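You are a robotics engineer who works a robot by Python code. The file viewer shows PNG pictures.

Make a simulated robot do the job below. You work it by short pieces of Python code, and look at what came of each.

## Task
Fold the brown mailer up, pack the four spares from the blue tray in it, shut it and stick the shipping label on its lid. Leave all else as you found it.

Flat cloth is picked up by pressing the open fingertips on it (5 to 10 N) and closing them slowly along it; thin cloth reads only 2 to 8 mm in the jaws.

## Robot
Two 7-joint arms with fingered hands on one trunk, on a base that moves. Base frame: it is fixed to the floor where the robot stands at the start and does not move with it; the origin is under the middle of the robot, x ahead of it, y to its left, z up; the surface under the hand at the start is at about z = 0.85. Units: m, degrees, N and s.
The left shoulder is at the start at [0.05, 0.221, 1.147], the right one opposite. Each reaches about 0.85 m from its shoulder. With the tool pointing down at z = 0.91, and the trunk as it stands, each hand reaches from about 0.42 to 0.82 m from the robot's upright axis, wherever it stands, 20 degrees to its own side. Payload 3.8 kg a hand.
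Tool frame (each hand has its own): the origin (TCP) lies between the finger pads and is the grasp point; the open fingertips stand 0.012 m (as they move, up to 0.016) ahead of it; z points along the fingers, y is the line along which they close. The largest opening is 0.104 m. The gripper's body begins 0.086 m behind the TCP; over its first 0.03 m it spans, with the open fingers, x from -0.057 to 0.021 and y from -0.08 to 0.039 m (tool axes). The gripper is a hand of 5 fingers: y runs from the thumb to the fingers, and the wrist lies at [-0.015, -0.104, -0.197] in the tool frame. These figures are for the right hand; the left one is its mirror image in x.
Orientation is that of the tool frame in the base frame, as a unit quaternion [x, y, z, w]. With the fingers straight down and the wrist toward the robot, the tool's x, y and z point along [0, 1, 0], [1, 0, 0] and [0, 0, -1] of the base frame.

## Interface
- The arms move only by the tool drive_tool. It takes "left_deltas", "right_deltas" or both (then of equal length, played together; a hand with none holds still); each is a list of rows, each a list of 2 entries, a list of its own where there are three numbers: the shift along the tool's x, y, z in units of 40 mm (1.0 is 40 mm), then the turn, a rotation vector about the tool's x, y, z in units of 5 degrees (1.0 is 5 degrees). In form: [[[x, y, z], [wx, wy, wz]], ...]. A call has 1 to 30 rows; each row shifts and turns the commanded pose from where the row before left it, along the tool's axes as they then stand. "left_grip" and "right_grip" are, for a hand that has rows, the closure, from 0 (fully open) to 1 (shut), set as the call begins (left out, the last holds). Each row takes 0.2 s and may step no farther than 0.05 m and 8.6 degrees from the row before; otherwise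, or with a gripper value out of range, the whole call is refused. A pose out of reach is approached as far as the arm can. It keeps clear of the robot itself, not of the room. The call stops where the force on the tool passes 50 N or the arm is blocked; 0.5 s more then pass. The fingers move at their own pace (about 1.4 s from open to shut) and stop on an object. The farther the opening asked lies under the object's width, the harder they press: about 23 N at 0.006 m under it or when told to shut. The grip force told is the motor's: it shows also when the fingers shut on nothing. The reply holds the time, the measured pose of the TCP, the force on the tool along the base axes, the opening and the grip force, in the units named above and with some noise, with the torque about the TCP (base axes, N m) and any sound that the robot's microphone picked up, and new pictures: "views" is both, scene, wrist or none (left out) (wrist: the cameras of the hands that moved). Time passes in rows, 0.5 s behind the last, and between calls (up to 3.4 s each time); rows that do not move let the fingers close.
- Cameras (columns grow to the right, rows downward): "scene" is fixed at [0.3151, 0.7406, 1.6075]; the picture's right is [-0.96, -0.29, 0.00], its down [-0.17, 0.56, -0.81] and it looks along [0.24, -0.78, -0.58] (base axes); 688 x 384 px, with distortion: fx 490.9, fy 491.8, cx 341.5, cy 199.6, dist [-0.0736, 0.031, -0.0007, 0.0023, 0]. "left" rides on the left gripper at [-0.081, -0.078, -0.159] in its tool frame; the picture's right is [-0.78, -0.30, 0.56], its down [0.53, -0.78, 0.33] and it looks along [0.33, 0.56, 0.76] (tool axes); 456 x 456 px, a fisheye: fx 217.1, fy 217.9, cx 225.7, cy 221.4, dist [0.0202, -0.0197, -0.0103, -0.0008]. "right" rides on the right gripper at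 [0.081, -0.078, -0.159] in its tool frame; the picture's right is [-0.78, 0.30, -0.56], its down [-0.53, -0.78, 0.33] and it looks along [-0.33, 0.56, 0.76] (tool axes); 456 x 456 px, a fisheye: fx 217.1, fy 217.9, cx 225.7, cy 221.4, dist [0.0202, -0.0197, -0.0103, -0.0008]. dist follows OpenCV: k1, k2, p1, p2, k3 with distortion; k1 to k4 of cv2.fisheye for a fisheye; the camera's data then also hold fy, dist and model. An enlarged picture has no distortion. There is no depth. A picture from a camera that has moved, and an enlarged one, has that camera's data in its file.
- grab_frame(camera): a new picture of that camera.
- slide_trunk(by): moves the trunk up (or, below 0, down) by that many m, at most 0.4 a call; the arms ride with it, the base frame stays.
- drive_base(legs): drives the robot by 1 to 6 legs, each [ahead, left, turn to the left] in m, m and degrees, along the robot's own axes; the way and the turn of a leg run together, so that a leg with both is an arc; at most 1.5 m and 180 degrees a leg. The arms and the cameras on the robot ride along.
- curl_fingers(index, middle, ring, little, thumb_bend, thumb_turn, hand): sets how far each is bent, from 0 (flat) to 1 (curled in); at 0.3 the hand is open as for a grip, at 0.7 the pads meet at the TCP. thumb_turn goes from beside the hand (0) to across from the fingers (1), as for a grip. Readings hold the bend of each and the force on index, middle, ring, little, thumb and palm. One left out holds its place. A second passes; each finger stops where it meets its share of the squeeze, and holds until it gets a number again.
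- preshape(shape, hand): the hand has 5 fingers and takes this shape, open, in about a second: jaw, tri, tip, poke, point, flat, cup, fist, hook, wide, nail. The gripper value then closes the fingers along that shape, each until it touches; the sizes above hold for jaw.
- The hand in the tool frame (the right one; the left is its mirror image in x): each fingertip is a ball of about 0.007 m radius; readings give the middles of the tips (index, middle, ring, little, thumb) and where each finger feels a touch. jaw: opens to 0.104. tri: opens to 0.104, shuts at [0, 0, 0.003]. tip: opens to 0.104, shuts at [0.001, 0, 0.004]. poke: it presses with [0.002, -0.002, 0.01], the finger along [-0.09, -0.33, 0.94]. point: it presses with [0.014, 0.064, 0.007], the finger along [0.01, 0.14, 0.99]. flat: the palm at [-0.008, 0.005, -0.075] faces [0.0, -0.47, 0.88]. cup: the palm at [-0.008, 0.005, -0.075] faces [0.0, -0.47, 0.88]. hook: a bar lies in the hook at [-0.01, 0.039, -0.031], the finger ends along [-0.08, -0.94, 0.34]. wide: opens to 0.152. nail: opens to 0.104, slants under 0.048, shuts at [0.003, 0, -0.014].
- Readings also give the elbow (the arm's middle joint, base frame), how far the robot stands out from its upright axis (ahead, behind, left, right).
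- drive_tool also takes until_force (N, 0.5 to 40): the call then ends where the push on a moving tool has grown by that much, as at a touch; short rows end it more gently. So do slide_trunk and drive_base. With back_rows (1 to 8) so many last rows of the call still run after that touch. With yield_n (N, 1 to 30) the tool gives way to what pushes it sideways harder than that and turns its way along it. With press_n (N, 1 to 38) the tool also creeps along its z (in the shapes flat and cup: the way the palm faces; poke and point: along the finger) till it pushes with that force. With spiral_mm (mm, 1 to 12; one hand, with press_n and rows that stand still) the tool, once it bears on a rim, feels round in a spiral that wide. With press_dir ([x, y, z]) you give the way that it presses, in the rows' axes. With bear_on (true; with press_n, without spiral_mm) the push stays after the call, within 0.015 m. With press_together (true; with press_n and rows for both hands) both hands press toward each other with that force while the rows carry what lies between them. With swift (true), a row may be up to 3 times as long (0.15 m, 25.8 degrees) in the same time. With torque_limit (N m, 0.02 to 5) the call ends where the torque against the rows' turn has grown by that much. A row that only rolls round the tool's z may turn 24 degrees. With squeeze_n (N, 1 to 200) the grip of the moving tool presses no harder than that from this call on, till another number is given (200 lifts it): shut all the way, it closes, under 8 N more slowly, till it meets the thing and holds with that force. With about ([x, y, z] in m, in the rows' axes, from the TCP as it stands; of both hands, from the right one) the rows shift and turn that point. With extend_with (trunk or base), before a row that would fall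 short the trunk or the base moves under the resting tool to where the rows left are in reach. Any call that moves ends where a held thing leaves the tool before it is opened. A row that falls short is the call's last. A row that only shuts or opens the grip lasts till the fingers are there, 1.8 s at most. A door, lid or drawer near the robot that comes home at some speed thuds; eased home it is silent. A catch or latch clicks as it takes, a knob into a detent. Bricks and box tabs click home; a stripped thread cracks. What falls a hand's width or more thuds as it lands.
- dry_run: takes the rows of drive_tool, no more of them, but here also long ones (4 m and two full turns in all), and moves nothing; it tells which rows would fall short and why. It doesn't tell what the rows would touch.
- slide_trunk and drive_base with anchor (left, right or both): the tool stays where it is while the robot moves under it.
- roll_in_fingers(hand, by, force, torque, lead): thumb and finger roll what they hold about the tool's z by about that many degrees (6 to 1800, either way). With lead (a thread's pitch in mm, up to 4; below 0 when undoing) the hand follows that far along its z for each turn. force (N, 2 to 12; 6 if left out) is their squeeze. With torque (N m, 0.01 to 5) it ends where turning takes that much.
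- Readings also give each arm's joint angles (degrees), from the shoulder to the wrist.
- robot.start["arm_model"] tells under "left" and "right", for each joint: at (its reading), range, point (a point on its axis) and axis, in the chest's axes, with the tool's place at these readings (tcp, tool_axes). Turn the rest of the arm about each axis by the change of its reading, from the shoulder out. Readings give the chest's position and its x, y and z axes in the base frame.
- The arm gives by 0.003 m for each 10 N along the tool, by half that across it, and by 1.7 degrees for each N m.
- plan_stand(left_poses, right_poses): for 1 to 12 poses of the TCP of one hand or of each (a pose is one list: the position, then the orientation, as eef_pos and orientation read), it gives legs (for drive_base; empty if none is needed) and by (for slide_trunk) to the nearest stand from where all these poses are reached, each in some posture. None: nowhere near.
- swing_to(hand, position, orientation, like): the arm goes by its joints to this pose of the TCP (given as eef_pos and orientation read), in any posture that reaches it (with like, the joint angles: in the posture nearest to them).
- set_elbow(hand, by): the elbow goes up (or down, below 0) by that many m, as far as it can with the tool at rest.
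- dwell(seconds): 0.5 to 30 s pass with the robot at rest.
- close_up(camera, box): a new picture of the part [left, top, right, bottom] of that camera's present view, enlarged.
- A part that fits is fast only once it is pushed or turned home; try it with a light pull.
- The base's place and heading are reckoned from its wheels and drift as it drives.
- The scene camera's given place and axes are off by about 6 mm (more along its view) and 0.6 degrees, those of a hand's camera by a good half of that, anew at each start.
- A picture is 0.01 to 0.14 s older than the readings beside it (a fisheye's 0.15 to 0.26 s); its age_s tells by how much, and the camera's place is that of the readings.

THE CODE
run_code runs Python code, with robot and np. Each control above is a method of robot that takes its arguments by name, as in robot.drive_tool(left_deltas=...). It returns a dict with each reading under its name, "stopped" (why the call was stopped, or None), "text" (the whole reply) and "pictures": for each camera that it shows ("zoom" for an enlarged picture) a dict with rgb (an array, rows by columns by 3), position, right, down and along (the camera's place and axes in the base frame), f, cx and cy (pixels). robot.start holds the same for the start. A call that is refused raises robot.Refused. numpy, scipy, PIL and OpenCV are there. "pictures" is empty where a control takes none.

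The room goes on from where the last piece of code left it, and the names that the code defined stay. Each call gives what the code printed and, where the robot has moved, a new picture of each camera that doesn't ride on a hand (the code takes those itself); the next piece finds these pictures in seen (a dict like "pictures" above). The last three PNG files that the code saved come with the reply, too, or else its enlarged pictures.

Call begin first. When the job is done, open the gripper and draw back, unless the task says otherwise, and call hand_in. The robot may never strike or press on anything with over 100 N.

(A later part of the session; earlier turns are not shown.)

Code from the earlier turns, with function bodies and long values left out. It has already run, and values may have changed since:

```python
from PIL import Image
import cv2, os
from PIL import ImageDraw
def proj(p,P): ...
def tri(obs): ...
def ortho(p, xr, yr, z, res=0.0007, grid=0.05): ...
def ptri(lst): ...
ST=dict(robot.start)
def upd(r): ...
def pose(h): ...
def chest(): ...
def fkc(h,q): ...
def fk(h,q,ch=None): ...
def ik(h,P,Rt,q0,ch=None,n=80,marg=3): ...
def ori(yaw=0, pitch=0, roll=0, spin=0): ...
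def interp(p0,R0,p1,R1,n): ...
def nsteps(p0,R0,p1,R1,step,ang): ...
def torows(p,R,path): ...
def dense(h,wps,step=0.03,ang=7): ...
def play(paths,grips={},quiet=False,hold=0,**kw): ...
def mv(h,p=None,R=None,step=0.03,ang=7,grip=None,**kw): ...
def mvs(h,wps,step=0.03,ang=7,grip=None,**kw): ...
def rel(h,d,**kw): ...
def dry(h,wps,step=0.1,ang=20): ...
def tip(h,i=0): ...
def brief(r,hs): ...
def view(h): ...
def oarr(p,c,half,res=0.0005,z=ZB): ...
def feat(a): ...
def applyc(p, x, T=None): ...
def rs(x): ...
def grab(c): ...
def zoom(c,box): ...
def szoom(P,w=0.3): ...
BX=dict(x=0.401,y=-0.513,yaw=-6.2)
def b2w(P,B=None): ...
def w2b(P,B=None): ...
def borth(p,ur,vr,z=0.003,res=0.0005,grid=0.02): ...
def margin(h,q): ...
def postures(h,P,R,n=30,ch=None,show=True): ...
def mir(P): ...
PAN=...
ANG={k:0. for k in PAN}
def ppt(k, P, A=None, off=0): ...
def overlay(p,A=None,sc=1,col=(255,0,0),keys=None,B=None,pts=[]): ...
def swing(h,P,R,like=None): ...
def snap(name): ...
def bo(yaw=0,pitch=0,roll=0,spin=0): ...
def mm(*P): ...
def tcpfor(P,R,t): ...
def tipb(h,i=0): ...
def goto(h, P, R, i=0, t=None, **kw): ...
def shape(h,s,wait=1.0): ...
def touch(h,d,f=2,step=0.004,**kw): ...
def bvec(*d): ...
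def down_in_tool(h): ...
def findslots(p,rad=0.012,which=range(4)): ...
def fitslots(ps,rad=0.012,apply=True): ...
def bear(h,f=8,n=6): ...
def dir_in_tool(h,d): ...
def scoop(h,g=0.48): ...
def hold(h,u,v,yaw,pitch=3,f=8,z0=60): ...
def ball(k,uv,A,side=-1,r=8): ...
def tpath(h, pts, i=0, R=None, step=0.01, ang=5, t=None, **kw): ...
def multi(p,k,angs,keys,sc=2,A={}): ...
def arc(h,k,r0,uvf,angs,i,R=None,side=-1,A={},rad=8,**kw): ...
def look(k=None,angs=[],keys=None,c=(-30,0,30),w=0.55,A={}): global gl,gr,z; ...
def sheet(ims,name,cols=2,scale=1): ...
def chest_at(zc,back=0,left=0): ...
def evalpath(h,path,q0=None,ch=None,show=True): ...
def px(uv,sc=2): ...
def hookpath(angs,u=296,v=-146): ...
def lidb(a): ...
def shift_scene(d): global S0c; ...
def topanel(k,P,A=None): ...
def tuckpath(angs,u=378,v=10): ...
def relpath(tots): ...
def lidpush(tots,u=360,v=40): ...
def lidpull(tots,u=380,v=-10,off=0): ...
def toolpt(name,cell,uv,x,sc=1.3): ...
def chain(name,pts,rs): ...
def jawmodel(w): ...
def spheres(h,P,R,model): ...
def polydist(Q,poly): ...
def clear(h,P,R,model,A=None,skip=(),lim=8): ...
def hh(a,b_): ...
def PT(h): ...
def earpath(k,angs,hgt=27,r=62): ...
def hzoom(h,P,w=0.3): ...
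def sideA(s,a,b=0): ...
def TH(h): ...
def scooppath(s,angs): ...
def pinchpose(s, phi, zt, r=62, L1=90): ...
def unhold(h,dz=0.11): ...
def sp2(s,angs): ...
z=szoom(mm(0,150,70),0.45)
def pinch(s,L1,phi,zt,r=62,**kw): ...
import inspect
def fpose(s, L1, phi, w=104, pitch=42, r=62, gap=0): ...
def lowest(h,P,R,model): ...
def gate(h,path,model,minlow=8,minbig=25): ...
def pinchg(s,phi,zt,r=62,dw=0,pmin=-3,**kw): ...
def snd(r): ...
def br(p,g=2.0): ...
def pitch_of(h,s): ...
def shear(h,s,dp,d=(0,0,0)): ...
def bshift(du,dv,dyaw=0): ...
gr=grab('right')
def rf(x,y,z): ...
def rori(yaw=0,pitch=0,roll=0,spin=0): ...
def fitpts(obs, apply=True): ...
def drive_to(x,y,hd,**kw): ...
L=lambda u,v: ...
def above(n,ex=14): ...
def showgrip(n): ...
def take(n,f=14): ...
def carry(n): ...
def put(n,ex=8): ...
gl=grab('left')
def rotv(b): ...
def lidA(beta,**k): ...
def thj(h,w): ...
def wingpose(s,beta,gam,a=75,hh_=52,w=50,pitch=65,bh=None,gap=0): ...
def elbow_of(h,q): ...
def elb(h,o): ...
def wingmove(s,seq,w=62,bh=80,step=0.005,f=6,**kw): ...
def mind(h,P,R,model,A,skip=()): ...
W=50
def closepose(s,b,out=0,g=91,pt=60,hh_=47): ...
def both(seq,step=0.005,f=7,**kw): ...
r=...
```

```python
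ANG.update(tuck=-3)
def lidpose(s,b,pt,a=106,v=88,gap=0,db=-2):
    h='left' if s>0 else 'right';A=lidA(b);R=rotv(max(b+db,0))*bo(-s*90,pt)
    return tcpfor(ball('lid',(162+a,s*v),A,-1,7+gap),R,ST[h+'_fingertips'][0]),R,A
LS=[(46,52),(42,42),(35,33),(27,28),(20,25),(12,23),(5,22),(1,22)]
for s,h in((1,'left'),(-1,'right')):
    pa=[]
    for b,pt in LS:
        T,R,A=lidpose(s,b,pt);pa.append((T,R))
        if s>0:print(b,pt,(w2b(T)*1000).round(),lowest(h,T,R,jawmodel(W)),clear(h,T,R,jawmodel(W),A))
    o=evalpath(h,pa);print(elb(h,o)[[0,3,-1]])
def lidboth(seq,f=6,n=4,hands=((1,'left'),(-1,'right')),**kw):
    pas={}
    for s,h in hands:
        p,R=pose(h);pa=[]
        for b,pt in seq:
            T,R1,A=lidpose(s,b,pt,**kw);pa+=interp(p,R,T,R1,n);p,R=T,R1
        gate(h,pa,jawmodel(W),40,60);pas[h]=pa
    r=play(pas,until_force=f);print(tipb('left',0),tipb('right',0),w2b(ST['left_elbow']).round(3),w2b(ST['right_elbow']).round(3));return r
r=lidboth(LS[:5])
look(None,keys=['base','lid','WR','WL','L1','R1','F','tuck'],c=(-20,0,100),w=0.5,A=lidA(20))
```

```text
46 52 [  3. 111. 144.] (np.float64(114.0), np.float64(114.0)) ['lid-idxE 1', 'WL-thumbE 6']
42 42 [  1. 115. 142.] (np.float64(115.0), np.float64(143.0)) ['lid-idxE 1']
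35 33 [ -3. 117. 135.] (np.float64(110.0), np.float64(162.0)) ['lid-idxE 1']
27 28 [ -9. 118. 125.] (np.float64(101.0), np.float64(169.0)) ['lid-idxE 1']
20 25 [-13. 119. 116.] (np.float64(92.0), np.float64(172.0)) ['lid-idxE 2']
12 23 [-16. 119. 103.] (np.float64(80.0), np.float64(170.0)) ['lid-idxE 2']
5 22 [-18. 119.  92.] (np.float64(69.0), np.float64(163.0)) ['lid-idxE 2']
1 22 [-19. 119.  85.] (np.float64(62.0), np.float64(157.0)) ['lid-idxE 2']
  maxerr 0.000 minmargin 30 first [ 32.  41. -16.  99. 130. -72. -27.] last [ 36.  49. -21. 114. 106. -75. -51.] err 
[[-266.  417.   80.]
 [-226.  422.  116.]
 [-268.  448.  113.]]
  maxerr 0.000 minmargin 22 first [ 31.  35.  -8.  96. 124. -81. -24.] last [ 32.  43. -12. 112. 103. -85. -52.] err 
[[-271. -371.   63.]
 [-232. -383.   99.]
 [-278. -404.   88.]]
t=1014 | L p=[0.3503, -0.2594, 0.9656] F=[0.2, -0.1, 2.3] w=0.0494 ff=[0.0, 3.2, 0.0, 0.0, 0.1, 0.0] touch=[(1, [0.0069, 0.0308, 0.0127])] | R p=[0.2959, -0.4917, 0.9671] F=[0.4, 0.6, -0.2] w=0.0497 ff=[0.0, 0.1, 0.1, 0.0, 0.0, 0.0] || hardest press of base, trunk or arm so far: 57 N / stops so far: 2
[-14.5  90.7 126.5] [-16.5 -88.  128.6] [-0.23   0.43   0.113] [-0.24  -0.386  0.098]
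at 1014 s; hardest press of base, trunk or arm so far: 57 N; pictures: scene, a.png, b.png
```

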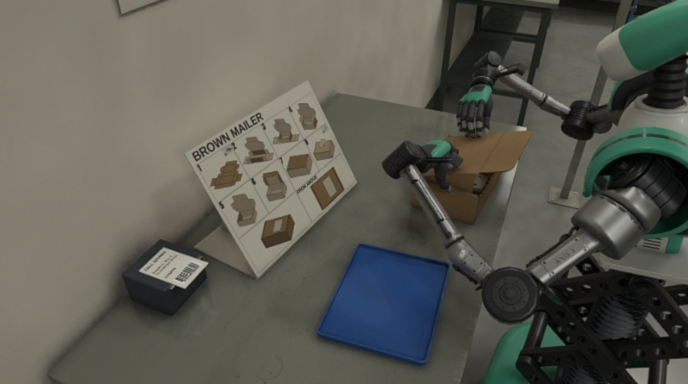

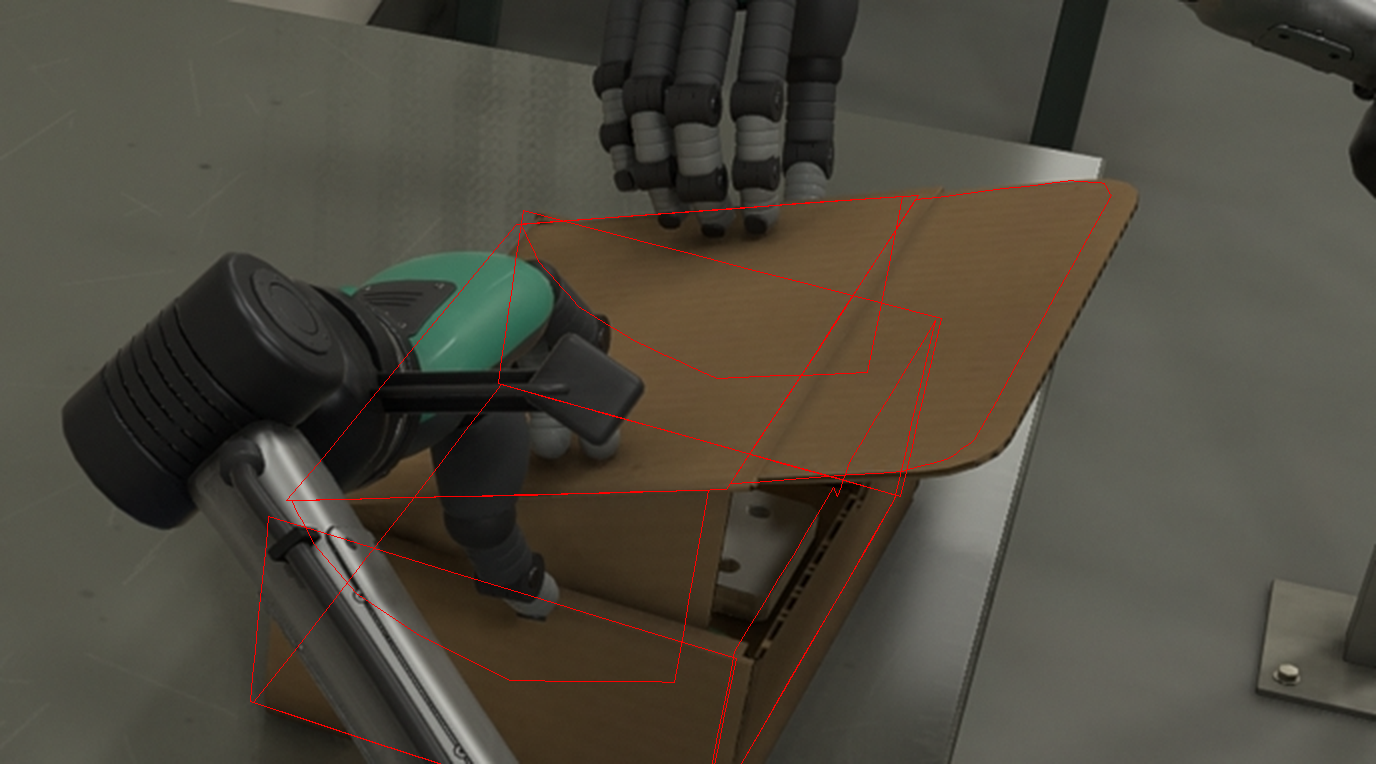

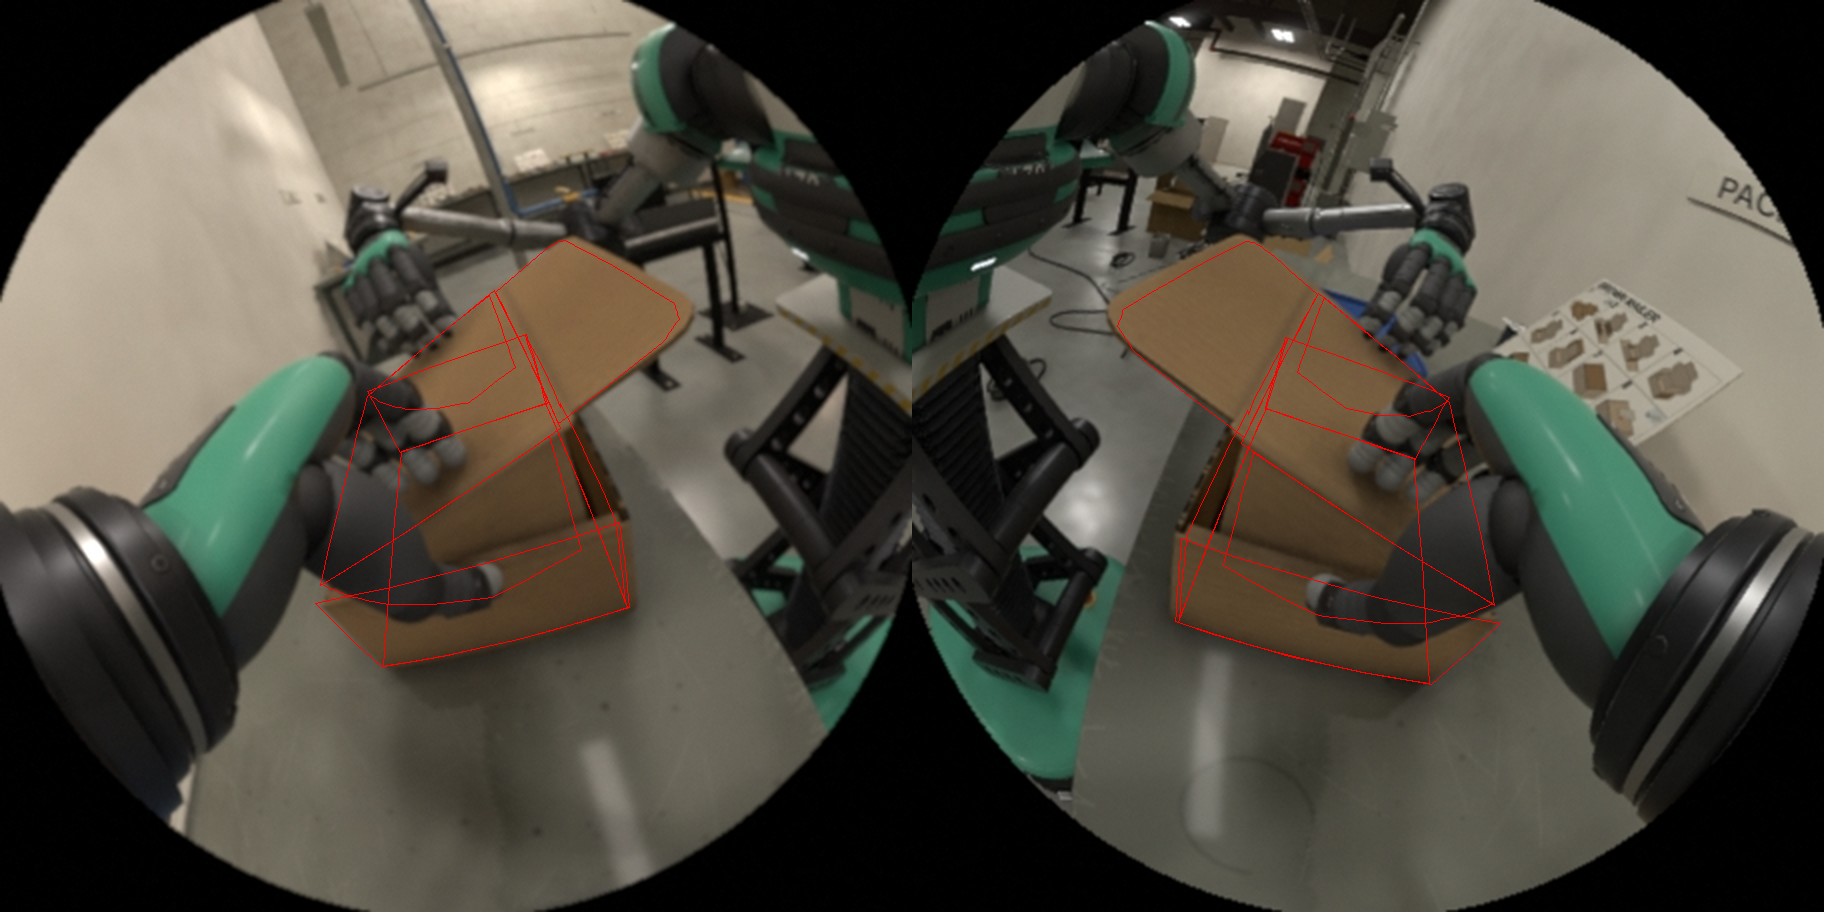

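```python
bshift(-6,0)
r=lidboth([(12,23),(6,22),(2.5,22)],a=110,f=6)
print(ST['left_finger forces'],ST['right_finger forces'])
for b in (5,9,15,22,30):
    r=lidboth([(b,24 if b<20 else 28)],a=110,n=3,f=9)
    r=play({'left':[],'right':[]},hold=3,quiet=True);print(b,ST['left_finger forces'],ST['right_finger forces'],ST['left_mean force'],ST['right_mean force'])
look('lid',[60,65,70,75],['lid','tuck'],c=(-20,0,100),w=0.5)
```

```text
t=1017 | L p=[0.3324, -0.2579, 0.9373] F=[0.3, 0.5, 0.7] w=0.0502 ff=[0.0, 0.1, 0.0, 0.1, 0.0, 0.0] | R p=[0.2823, -0.4871, 0.9373] F=[-0.6, -0.7, 1.8] w=0.0497 ff=[0.1, 2.0, 0.0, 0.0, 0.0, 0.1] touch=[(1, [-0.007, 0.0306, 0.0117])] || hardest press of base, trunk or arm so far: 57 N / stops so far: 2
[-30.9  86.2  95.6] [-28.1 -86.1  95.8] [-0.267  0.451  0.115] [-0.278 -0.401  0.083]
[0.0, 0.1, 0.0, 0.1, 0.0, 0.0] [0.1, 2.0, 0.0, 0.0, 0.0, 0.1]
t=1018 | L p=[0.3354, -0.2572, 0.9393] F=[0.5, 0.6, 0.0] w=0.0502 ff=[0.1, 0.0, 0.0, 0.0, 0.1, 0.1] | R p=[0.2828, -0.4892, 0.9396] F=[-0.6, -0.2, 1.6] w=0.0497 ff=[0.0, 0.7, 0.1, 0.1, 0.0, 0.0] touch=[(1, [-0.0074, 0.0306, 0.012])] || hardest press of base, trunk or arm so far: 57 N / stops so far: 2
[-27.6  87.7  98.8] [-26.9 -88.4  99.6] [-0.263  0.449  0.11 ] [-0.275 -0.399  0.084]
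5 [0.0, 0.1, 0.0, 0.0, 0.0, 0.0] [0.1, 0.4, 0.1, 0.1, 0.0, 0.0] [0.02, -0.18, -0.07] [-0.02, -0.06, 0.64]
t=1020 | L p=[0.3367, -0.2569, 0.9475] F=[0.4, -0.4, -0.2] w=0.0502 ff=[0.1, 0.0, 0.0, 0.1, 0.0, 0.0] | R p=[0.2837, -0.4897, 0.9459] F=[0.5, 0.2, -0.2] w=0.0495 ff=[0.0, 0.0, 0.0, 0.1, 0.0, 0.0] || hardest press of base, trunk or arm so far: 57 N / stops so far: 2
[-25.6  88.3 107.5] [-25.  -88.6 106.1] [-0.256  0.446  0.112] [-0.267 -0.399  0.089]
9 [0.0, 0.0, 0.0, 0.1, 0.0, 0.0] [0.1, 0.0, 0.0, 0.0, 0.0, 0.0] [0.23, 0.14, 0.05] [-0.21, 0.28, 0.28]
t=1022 | L p=[0.3384, -0.2584, 0.9586] F=[-0.2, -0.5, -0.1] w=0.0502 ff=[0.0, 0.1, 0.0, 0.1, 0.1, 0.0] | R p=[0.2848, -0.4897, 0.9576] F=[-0.3, -0.2, -0.8] w=0.0495 ff=[0.0, 0.0, 0.0, 0.0, 0.0, 0.1] || hardest press of base, trunk or arm so far: 57 N / stops so far: 2
[-22.5  87.3 119.3] [-22.8 -88.3 118.2] [-0.24   0.439  0.114] [-0.252 -0.394  0.093]
15 [0.1, 0.1, 0.1, 0.1, 0.1, 0.0] [0.0, 0.0, 0.0, 0.1, 0.0, 0.0] [-0.47, 0.03, -0.06] [0.16, -0.02, 0.14]
t=1023 | L p=[0.3438, -0.2581, 0.9677] F=[-0.4, 0.0, -0.2] w=0.0502 ff=[0.0, 0.1, 0.0, 0.1, 0.1, 0.1] | R p=[0.2901, -0.4872, 0.9693] F=[0.4, 0.1, -0.1] w=0.0495 ff=[0.0, 0.0, 0.1, 0.0, 0.1, 0.1] || hardest press of base, trunk or arm so far: 57 N / stops so far: 2
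[-15.4  89.5 130.8] [-16.1 -85.5 132.4] [-0.238  0.433  0.108] [-0.247 -0.386  0.091]
22 [0.1, 0.1, 0.0, 0.0, 0.1, 0.0] [0.1, 0.0, 0.0, 0.1, 0.0, 0.1] [0.33, -0.09, 0.09] [-0.18, 0.3, 0.12]
t=1025 | L p=[0.3464, -0.2613, 0.9806] F=[0.2, 0.1, 0.2] w=0.0502 ff=[0.0, 0.1, 0.0, 0.0, 0.1, 0.0] | R p=[0.2928, -0.4914, 0.9809] F=[-0.1, -0.3, -0.9] w=0.0495 ff=[0.0, 0.0, 0.1, 0.1, 0.0, 0.0] || hardest press of base, trunk or arm so far: 57 N / stops so far: 2
[-10.2  86.9 143.9] [-10.9 -89.  144.1] [-0.219  0.425  0.118] [-0.229 -0.383  0.1  ]
30 [0.0, 0.0, 0.0, 0.1, 0.1, 0.0] [0.0, 0.0, 0.0, 0.1, 0.0, 0.0] [0.12, 0.16, 0.11] [-0.02, 0.14, 0.22]
at 1026 s; hardest press of base, trunk or arm so far: 57 N; pictures: scene, a.png, b.png
```

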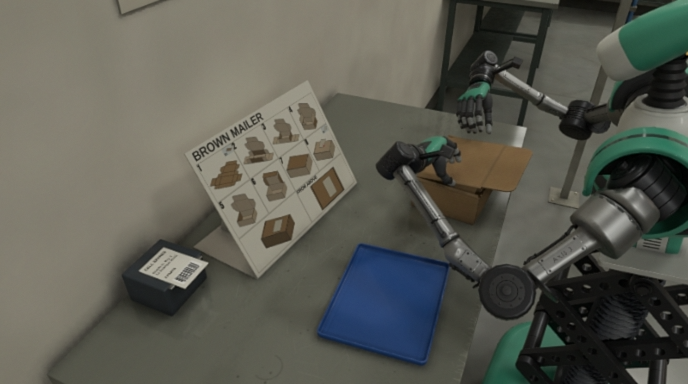

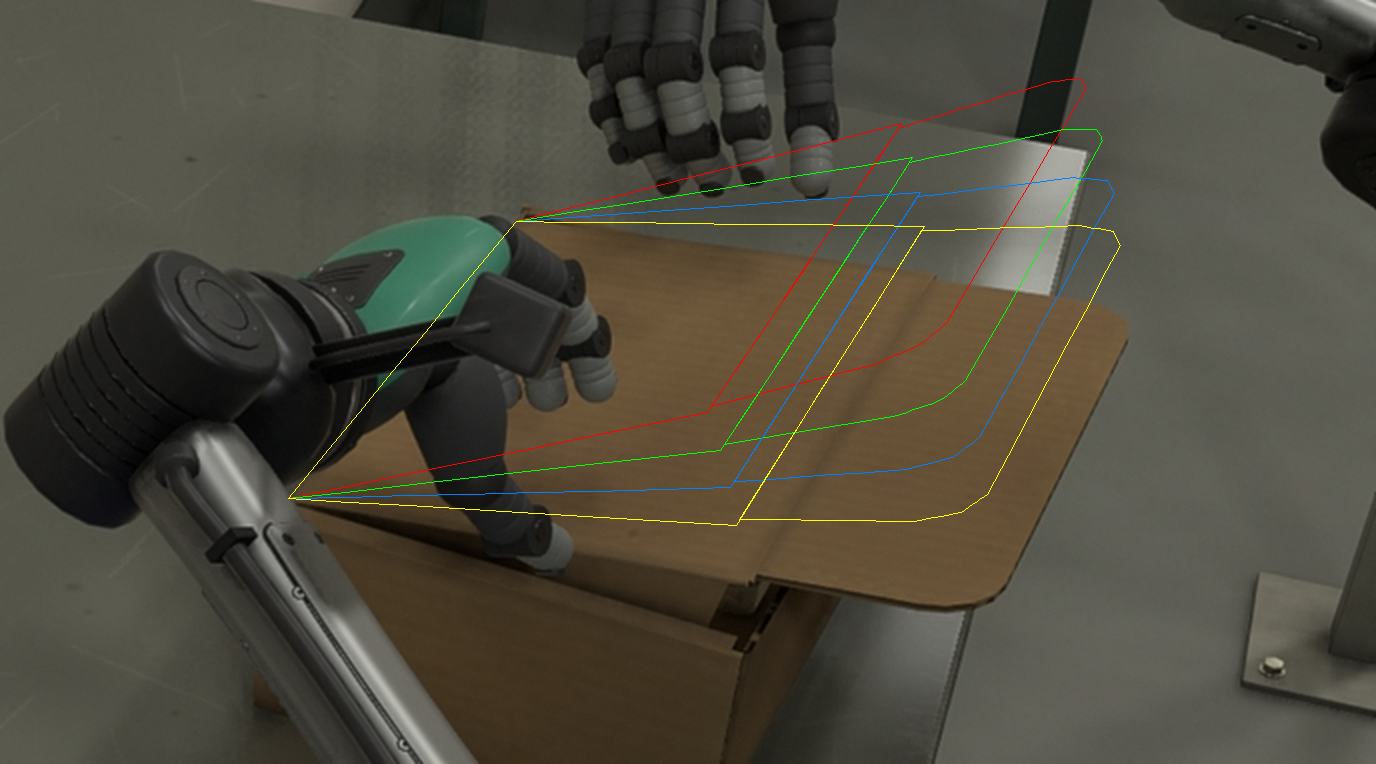

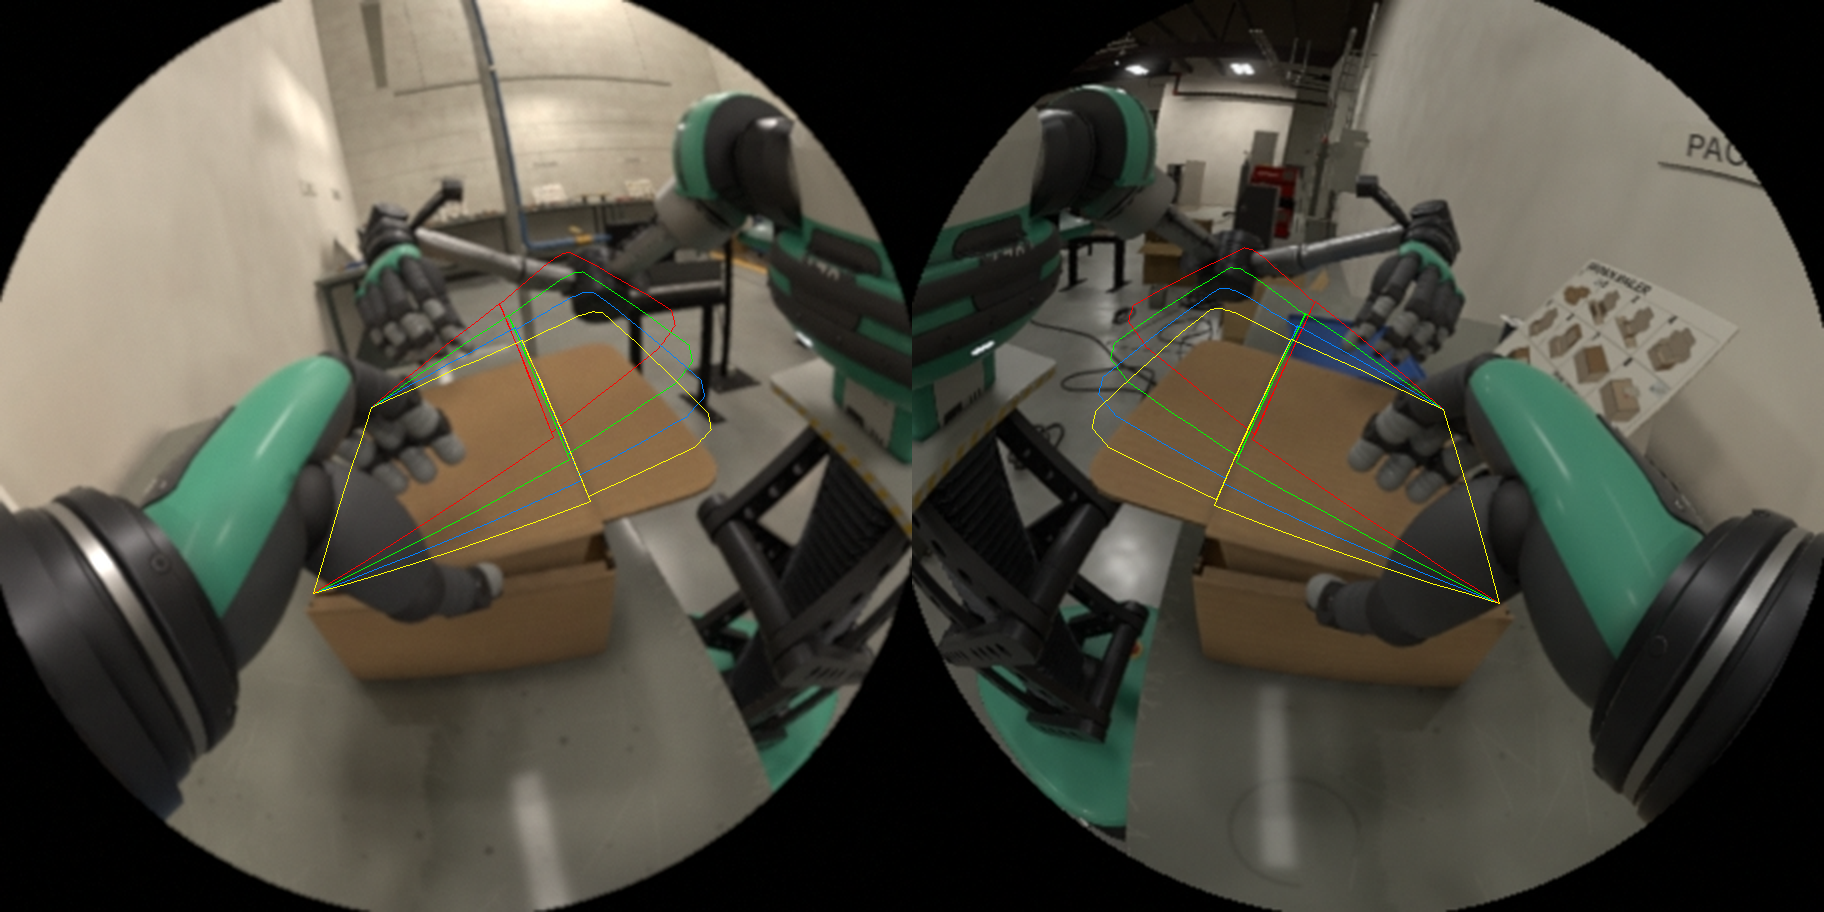

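```python
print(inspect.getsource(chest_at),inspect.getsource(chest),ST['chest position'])
ANG.update(lid=82)
def tau_touch(b,c=0.0):
    # fold of the tuck at which its inner face lies c mm off the front wall's outer top edge
    X,Z=158*np.cos(np.radians(b)),158*np.sin(np.radians(b));dx,dz=164.5-X,Z-0.5
    return b+np.degrees(np.arctan2(dz,dx))-np.degrees(np.arcsin((1.5+c)/np.hypot(dx,dz)))
for b in (0.8,1,1.5,2,3,4,6,8,11,15,20,25):print(b,round(tau_touch(b),1),end=' | ')
def tuckpose(b,t,d=56,v=-15,pt=32,yaw=20,gap=0):
    A=lidA(b,tuck=t);R=rotv(-pt)*bo(yaw,0)
    return tcpfor(ball('tuck',(320+d,v),A,-1,7.5+gap),R,[0,-0.0595,0.002]),R,A
TS=[(8,-3),(1,3),(2,28),(4,52),(8,72),(15,85),(22,93),(28,98),(31,106),(27,106),(22,105)]
for b,t in TS:
    T,R,A=tuckpose(b,t);print(b,t,(w2b(T)*1000).round(),lowest('right',T,R,jawmodel(104)),clear('right',T,R,jawmodel(104),A))
c,Rc=chest()
for back in (0,0.06,0.11,0.16):
    ch=(c-bvec(back*1000,0,0),Rc);print('back',back)
    for yaw in (10,30):
        q0=postures('right',*tuckpose(8,0,yaw=yaw)[:2],n=12,ch=ch,show=False)
        q0=[x for x in q0 if x[2][2]<1.1]
        if q0: o=evalpath('right',[tuckpose(b,t,yaw=yaw)[:2] for b,t in TS],q0=q0[0][1],ch=ch)
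        else: print('  none')
    for yaw in (-85,-65):
        R=bo(yaw,5);evalpath('left',[(tcpfor(mm(79,25,91),R,PT('left')),R)],q0=[55,35,-35,90,80,-85,-30],ch=ch)
for yaw in (-85,-65):
    R=bo(yaw,5);P=tcpfor(mm(79,25,94),R,PT('left'));print(clear('left',P,R,'point',lidA(32),lim=20),hh(('left',P,R,'point'),('right',*tuckpose(31,106)[:2],jawmodel(104))))
```

```text
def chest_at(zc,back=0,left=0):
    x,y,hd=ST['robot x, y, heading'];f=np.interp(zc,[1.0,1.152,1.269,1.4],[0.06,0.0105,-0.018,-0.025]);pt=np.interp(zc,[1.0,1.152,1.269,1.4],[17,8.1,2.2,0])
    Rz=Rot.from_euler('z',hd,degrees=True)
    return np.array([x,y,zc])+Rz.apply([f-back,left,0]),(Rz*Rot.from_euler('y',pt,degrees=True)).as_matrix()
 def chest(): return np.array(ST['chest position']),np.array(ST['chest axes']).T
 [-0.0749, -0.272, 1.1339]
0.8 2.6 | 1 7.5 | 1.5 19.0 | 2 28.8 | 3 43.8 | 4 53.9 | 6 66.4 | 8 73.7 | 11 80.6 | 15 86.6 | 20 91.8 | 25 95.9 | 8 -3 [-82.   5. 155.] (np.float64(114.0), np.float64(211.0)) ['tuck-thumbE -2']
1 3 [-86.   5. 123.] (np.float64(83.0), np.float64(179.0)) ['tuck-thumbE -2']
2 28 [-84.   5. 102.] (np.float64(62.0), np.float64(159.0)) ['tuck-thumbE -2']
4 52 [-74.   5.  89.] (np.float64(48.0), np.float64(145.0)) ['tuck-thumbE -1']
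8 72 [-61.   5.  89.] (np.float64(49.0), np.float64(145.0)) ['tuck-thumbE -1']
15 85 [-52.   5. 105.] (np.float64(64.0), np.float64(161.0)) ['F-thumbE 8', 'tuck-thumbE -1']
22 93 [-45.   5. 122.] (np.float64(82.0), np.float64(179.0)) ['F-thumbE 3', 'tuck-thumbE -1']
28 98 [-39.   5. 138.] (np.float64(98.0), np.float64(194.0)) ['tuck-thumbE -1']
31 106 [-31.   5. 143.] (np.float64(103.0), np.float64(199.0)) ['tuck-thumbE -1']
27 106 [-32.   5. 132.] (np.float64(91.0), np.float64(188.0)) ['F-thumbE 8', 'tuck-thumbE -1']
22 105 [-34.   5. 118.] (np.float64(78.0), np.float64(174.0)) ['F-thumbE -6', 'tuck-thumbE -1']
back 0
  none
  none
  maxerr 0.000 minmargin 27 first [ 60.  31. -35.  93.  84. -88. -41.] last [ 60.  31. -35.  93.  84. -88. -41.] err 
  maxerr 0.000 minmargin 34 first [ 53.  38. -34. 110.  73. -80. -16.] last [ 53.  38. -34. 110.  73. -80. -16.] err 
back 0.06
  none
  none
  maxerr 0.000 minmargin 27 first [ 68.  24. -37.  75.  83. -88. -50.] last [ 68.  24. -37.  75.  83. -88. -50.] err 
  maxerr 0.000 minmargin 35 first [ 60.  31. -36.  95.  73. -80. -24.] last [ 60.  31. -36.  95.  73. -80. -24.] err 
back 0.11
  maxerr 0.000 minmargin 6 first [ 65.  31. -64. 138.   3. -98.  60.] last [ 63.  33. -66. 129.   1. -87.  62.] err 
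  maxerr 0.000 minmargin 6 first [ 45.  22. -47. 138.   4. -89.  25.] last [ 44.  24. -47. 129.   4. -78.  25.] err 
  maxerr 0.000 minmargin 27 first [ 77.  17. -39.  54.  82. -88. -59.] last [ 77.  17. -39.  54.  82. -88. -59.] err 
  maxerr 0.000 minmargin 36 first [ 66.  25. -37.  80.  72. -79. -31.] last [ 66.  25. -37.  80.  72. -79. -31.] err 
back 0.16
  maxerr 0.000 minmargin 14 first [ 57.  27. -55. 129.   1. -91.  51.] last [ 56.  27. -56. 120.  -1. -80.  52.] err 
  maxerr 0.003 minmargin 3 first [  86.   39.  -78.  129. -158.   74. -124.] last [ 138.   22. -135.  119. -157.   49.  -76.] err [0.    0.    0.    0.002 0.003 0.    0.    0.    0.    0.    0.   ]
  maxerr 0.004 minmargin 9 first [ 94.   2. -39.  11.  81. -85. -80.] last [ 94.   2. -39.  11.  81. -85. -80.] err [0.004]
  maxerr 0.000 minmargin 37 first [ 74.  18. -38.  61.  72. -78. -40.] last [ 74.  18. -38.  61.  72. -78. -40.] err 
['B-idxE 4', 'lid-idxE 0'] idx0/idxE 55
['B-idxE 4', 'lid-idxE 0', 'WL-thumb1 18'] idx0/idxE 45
at 1026 s; hardest press of base, trunk or arm so far: 57 N; pictures: none, as the robot has not moved
```

```python
pas={h:dense(h,[(mm(20,s*150,200),bo(-s*75,8))]) for s,h in((1,'left'),(-1,'right'))};play(pas,quiet=True)
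r=upd(robot.drive_base(legs=[[-0.165,0,0]]));print(r['stopped'],ST['robot x, y, heading'])
shape('left','point');play({'right':[]},{'right':0.0},hold=5,quiet=True,squeeze_n=200)
for yaw in (20,35):
    T,R,A=tuckpose(8,-3,d=52,v=0,yaw=yaw,gap=50)
    o=evalpath('right',dense('right',[(T,R)],0.02,5)+[tuckpose(b,t,d=52,v=0,yaw=yaw)[:2] for b,t in TS]);print(elb('right',o)[[-11,-8,-3]])
look(None,keys=['base','lid','L1','R1','F','tuck'],c=(-20,0,80),w=0.5)
```

```text
None [-0.2541, -0.2266, -13.2]
  maxerr 0.000 minmargin 16 first [ 58.  46. -19. 113.  93. -90. -22.] last [ 59.  26. -56. 117.   5. -75.  42.] err 
[[-329. -310.  114.]
 [-352. -322.   93.]
 [-321. -305.  121.]]
  maxerr 0.000 minmargin 18 first [ 58.  46. -20. 113.  92. -90. -21.] last [ 59.  27. -55. 116.  14. -69.  27.] err 
[[-329. -316.  117.]
 [-353. -327.   96.]
 [-321. -310.  124.]]
at 1039 s; hardest press of base, trunk or arm so far: 57 N; pictures: scene, a.png, b.png
```

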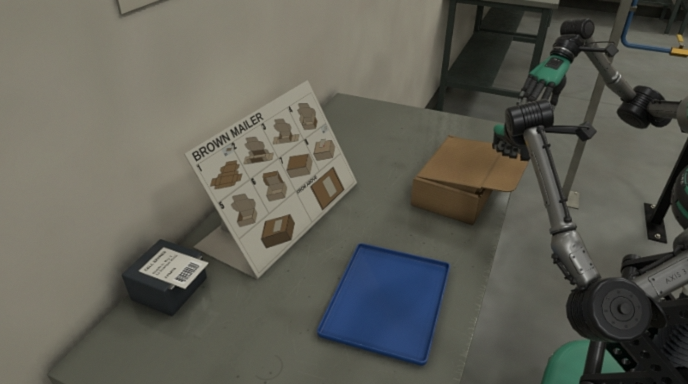

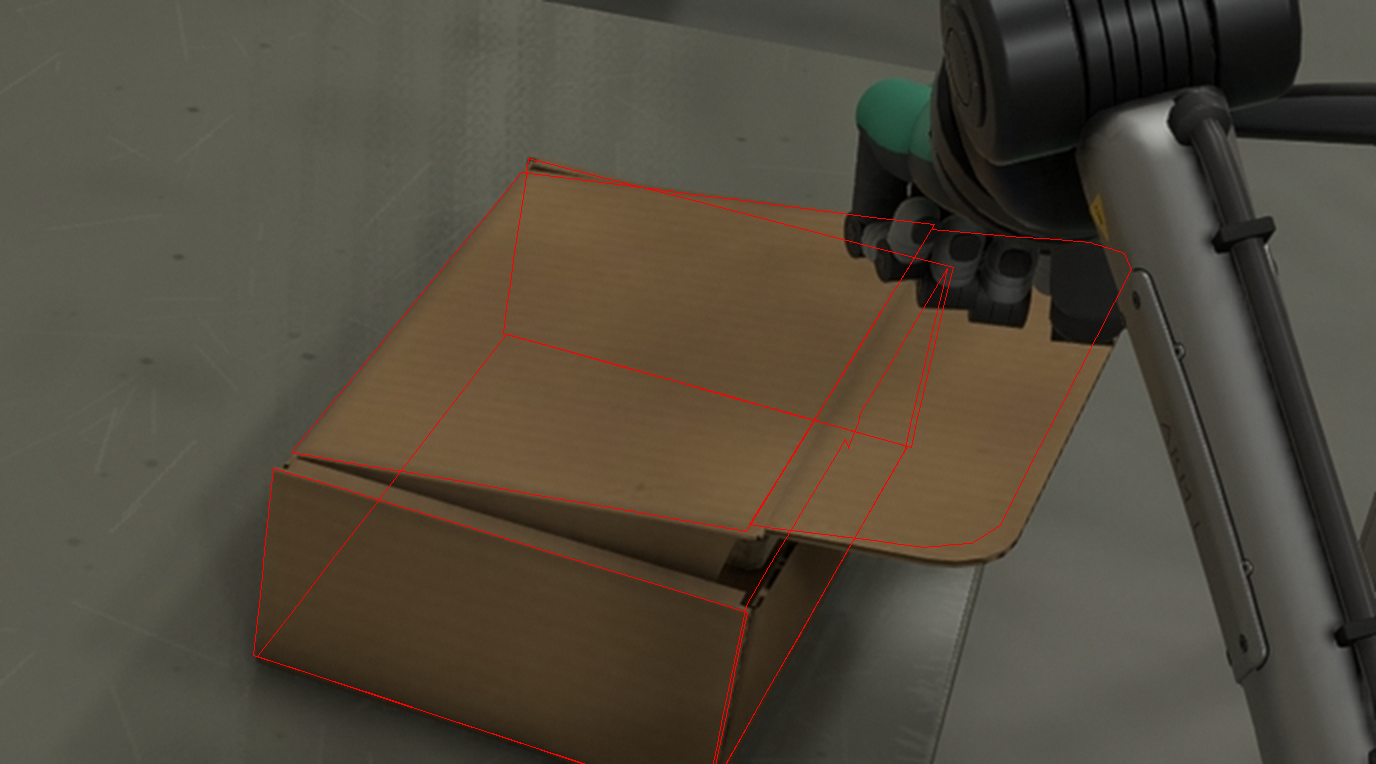

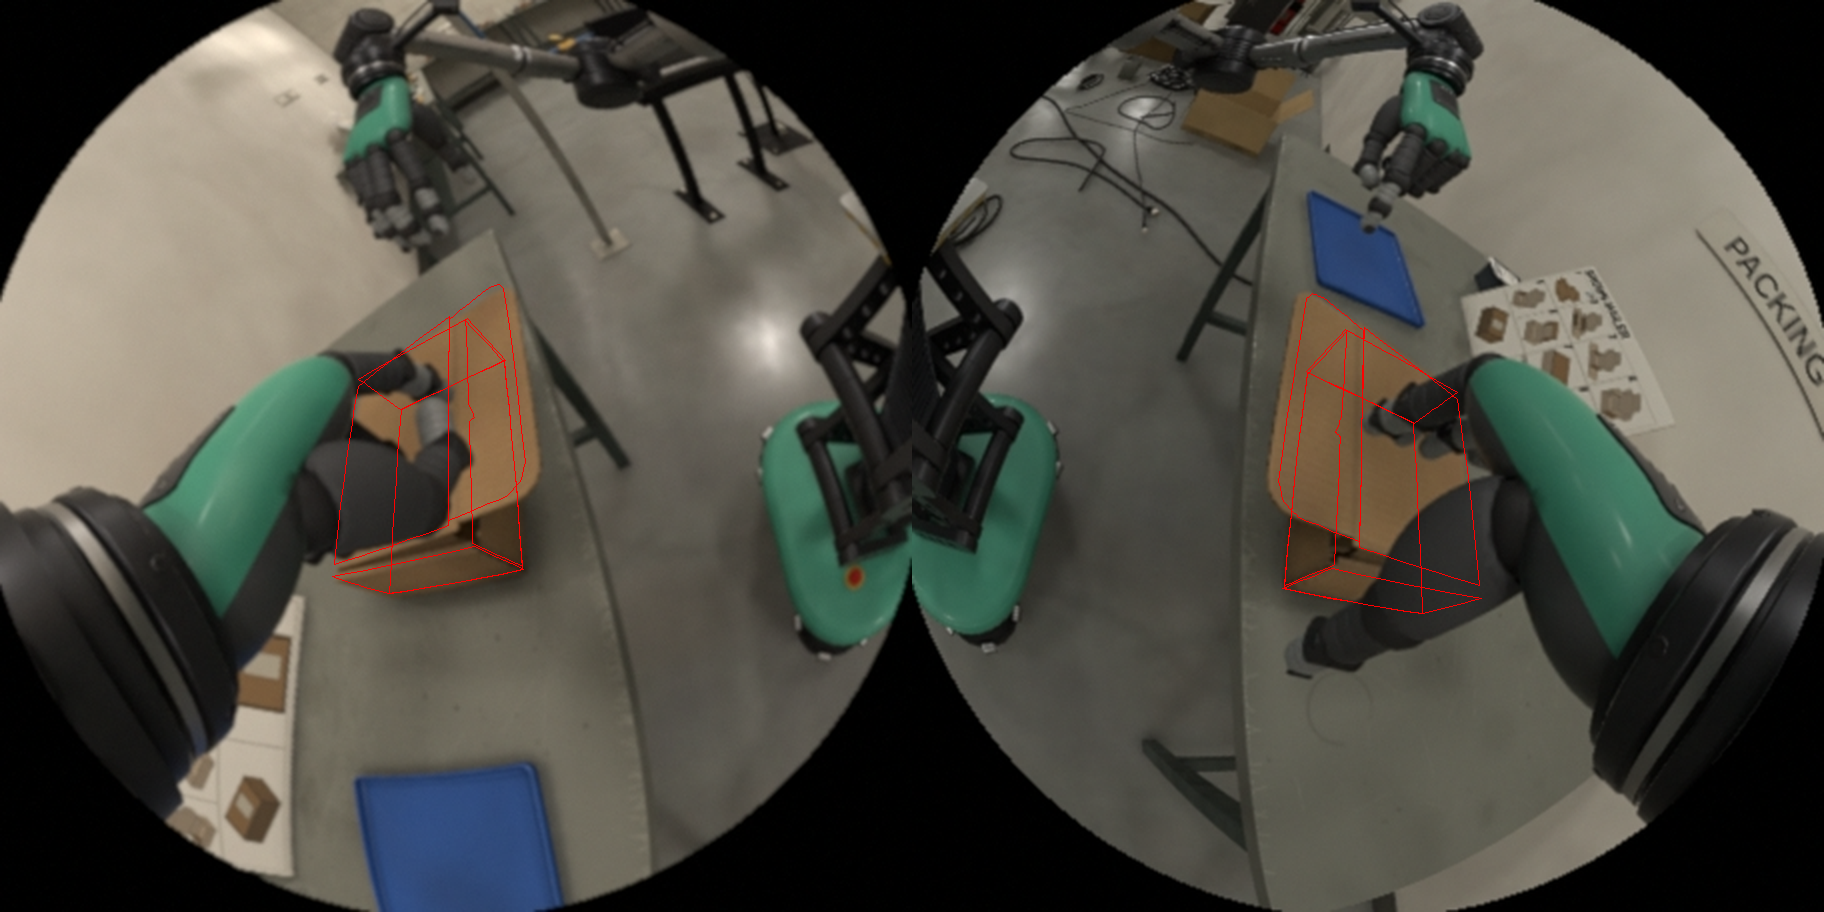

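```python
def vortho(p,ur,zr,v,res=0.2,grid=10):
    U,Z=np.meshgrid(np.arange(ur[1],ur[0],-res),np.arange(zr[1],zr[0],-res))
    uv=proj(p,b2w(np.stack([U,np.full_like(U,v),Z],-1)/1000)).astype(np.float32)
    im=Image.fromarray(np.clip(cv2.remap(p['rgb'],uv[...,0],uv[...,1],cv2.INTER_CUBIC)*1.7,0,255).astype(np.uint8));d=ImageDraw.Draw(im)
    for u in np.arange(np.ceil(ur[0]/grid)*grid,ur[1],grid):
        d.text(((ur[1]-u)/res-8,2),'%d'%u,fill=(255,255,0))
        for zz in np.arange(np.ceil(zr[0]/grid)*grid,zr[1],grid):
            x,y=(ur[1]-u)/res,(zr[1]-zz)/res;d.ellipse([x-1,y-1,x+1,y+1],fill=(0,255,255))
    for zz in np.arange(np.ceil(zr[0]/grid)*grid,zr[1],grid):d.text((2,(zr[1]-zz)/res-5),'%d'%zz,fill=(255,255,0))
    return im
mv('left',mm(-40,260,190),bo(-75,8),quiet=True)
zs=szoom(mm(-35,115,80),0.3);vortho(zs,(-175,100),(50,135),114.5,0.155).save('a.png')
zl=hzoom('left',mm(-60,115,80),0.26);vortho(zl,(-175,100),(50,135),114.5,0.155).save('b.png')
```

```text
at 1044 s; hardest press of base, trunk or arm so far: 57 N; pictures: scene, a.png, b.png
```

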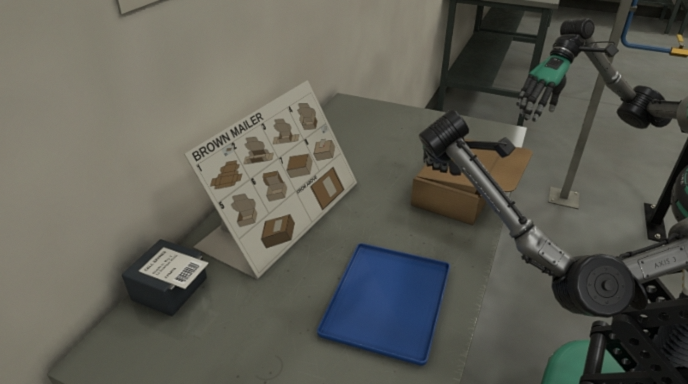

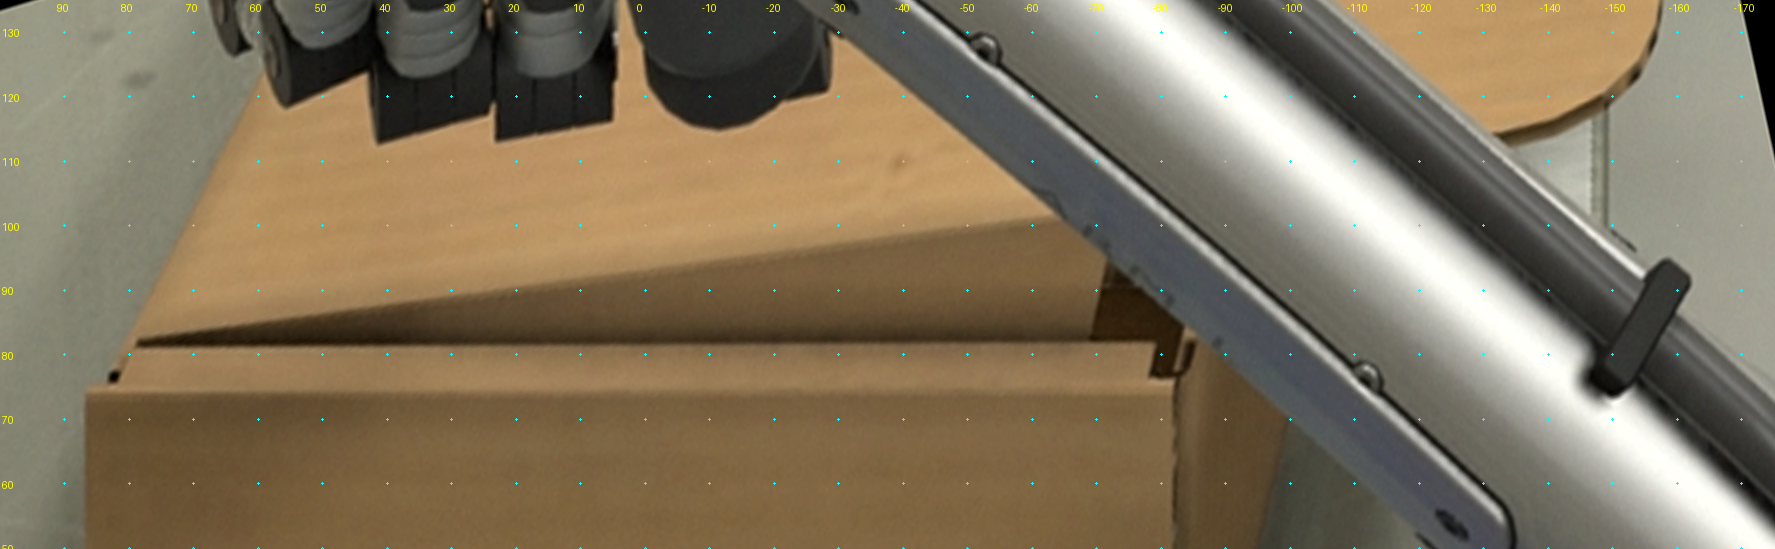

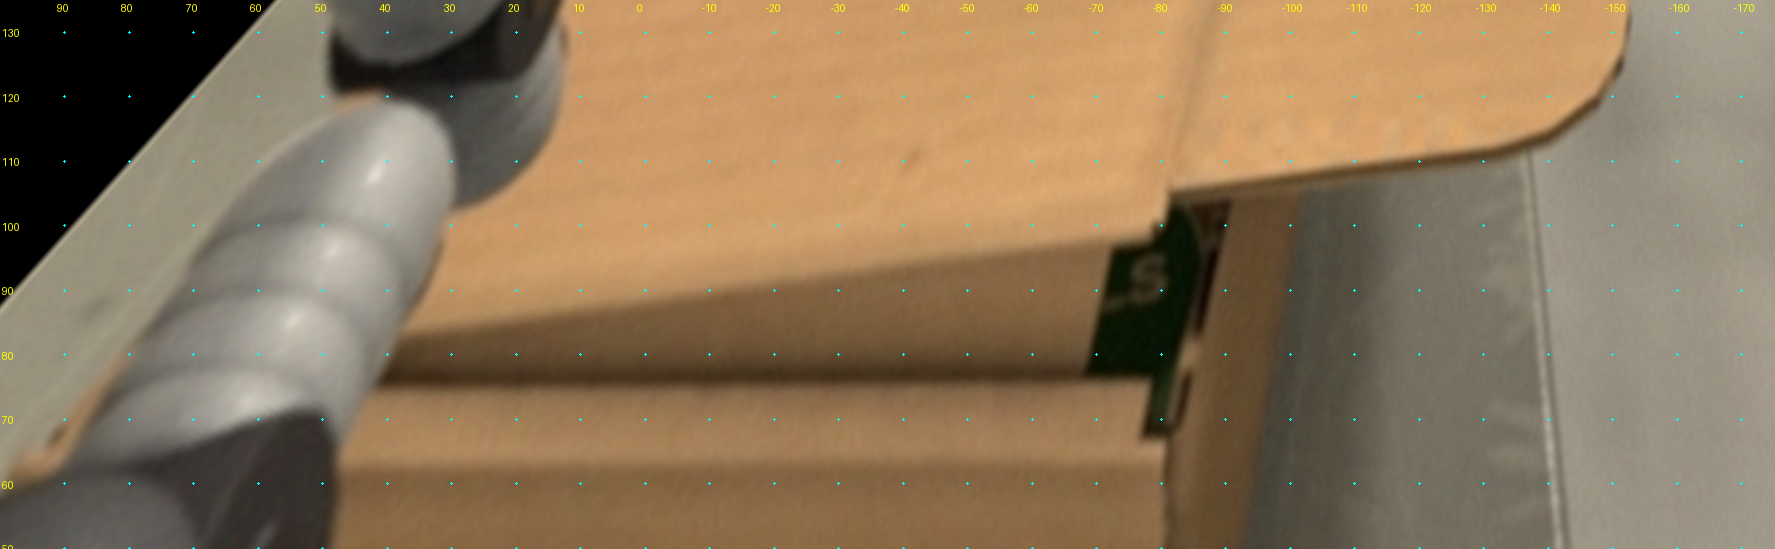

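```python
PAN['lid']=('B',(162,0),(0,-1),[(162,-113),(162,113),(323,113),(323,-113)])
PAN['tuck']=('lid',(324,0),(0,-1),[(u+4,v) for u,v in PAN['tuck'][3]])
ANG.update(F=87.5,lid=82.5,tuck=-1)
def tuckpose(b,t,d=53,v=0,pt=32,yaw=20,gap=0):
    A=lidA(b,tuck=t);R=rotv(-pt)*bo(yaw,0)
    return tcpfor(ball('tuck',(324+d,v),A,-1,8+gap),R,[0,-0.0595,0.002]),R,A
R=bo(-65,5)
goto('left',mm(60,60,150),R,quiet=True);goto('left',mm(77,35,102),R,quiet=True,step=0.015)
zs=szoom(mm(77,35,90),0.14);zl=hzoom('left',mm(77,35,88),0.1);pts=[mm(77,35,84),tip('left')]
sheet([overlay(zl,sc=2,keys=['lid'],pts=pts),overlay(zs,sc=1.33,keys=['lid'],pts=pts)],'a.png')
T,R,A=tuckpose(7.5,-1,gap=40);pa=dense('right',[(T+bvec(-30,-60,30),R),(T,R)],0.02,5);gate('right',pa,jawmodel(104),60,60)
print(set(sum([clear('right',P_,R_,jawmodel(104),lim=15) for P_,R_ in pa],[])))
play({'right':pa});print(ST['right_joint angles'],w2b(ST['right_elbow']),tipb('right',4))
```

```text
set()
t=1055 | R p=[0.2563, -0.3414, 1.0407] F=[-0.5, 0.5, 0.7] w=0.0979 ff=[0.0, 0.1, 0.0, 0.0, 0.0, 0.0] || hardest press of base, trunk or arm so far: 57 N / stops so far: 2
[62.0, 23.9, -51.8, 126.0, 9.8, -88.2, 40.1] [-0.3169 -0.304   0.1294] [-126.3   -1.7  159.6]
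at 1055 s; hardest press of base, trunk or arm so far: 57 N; pictures: scene, a.png
```

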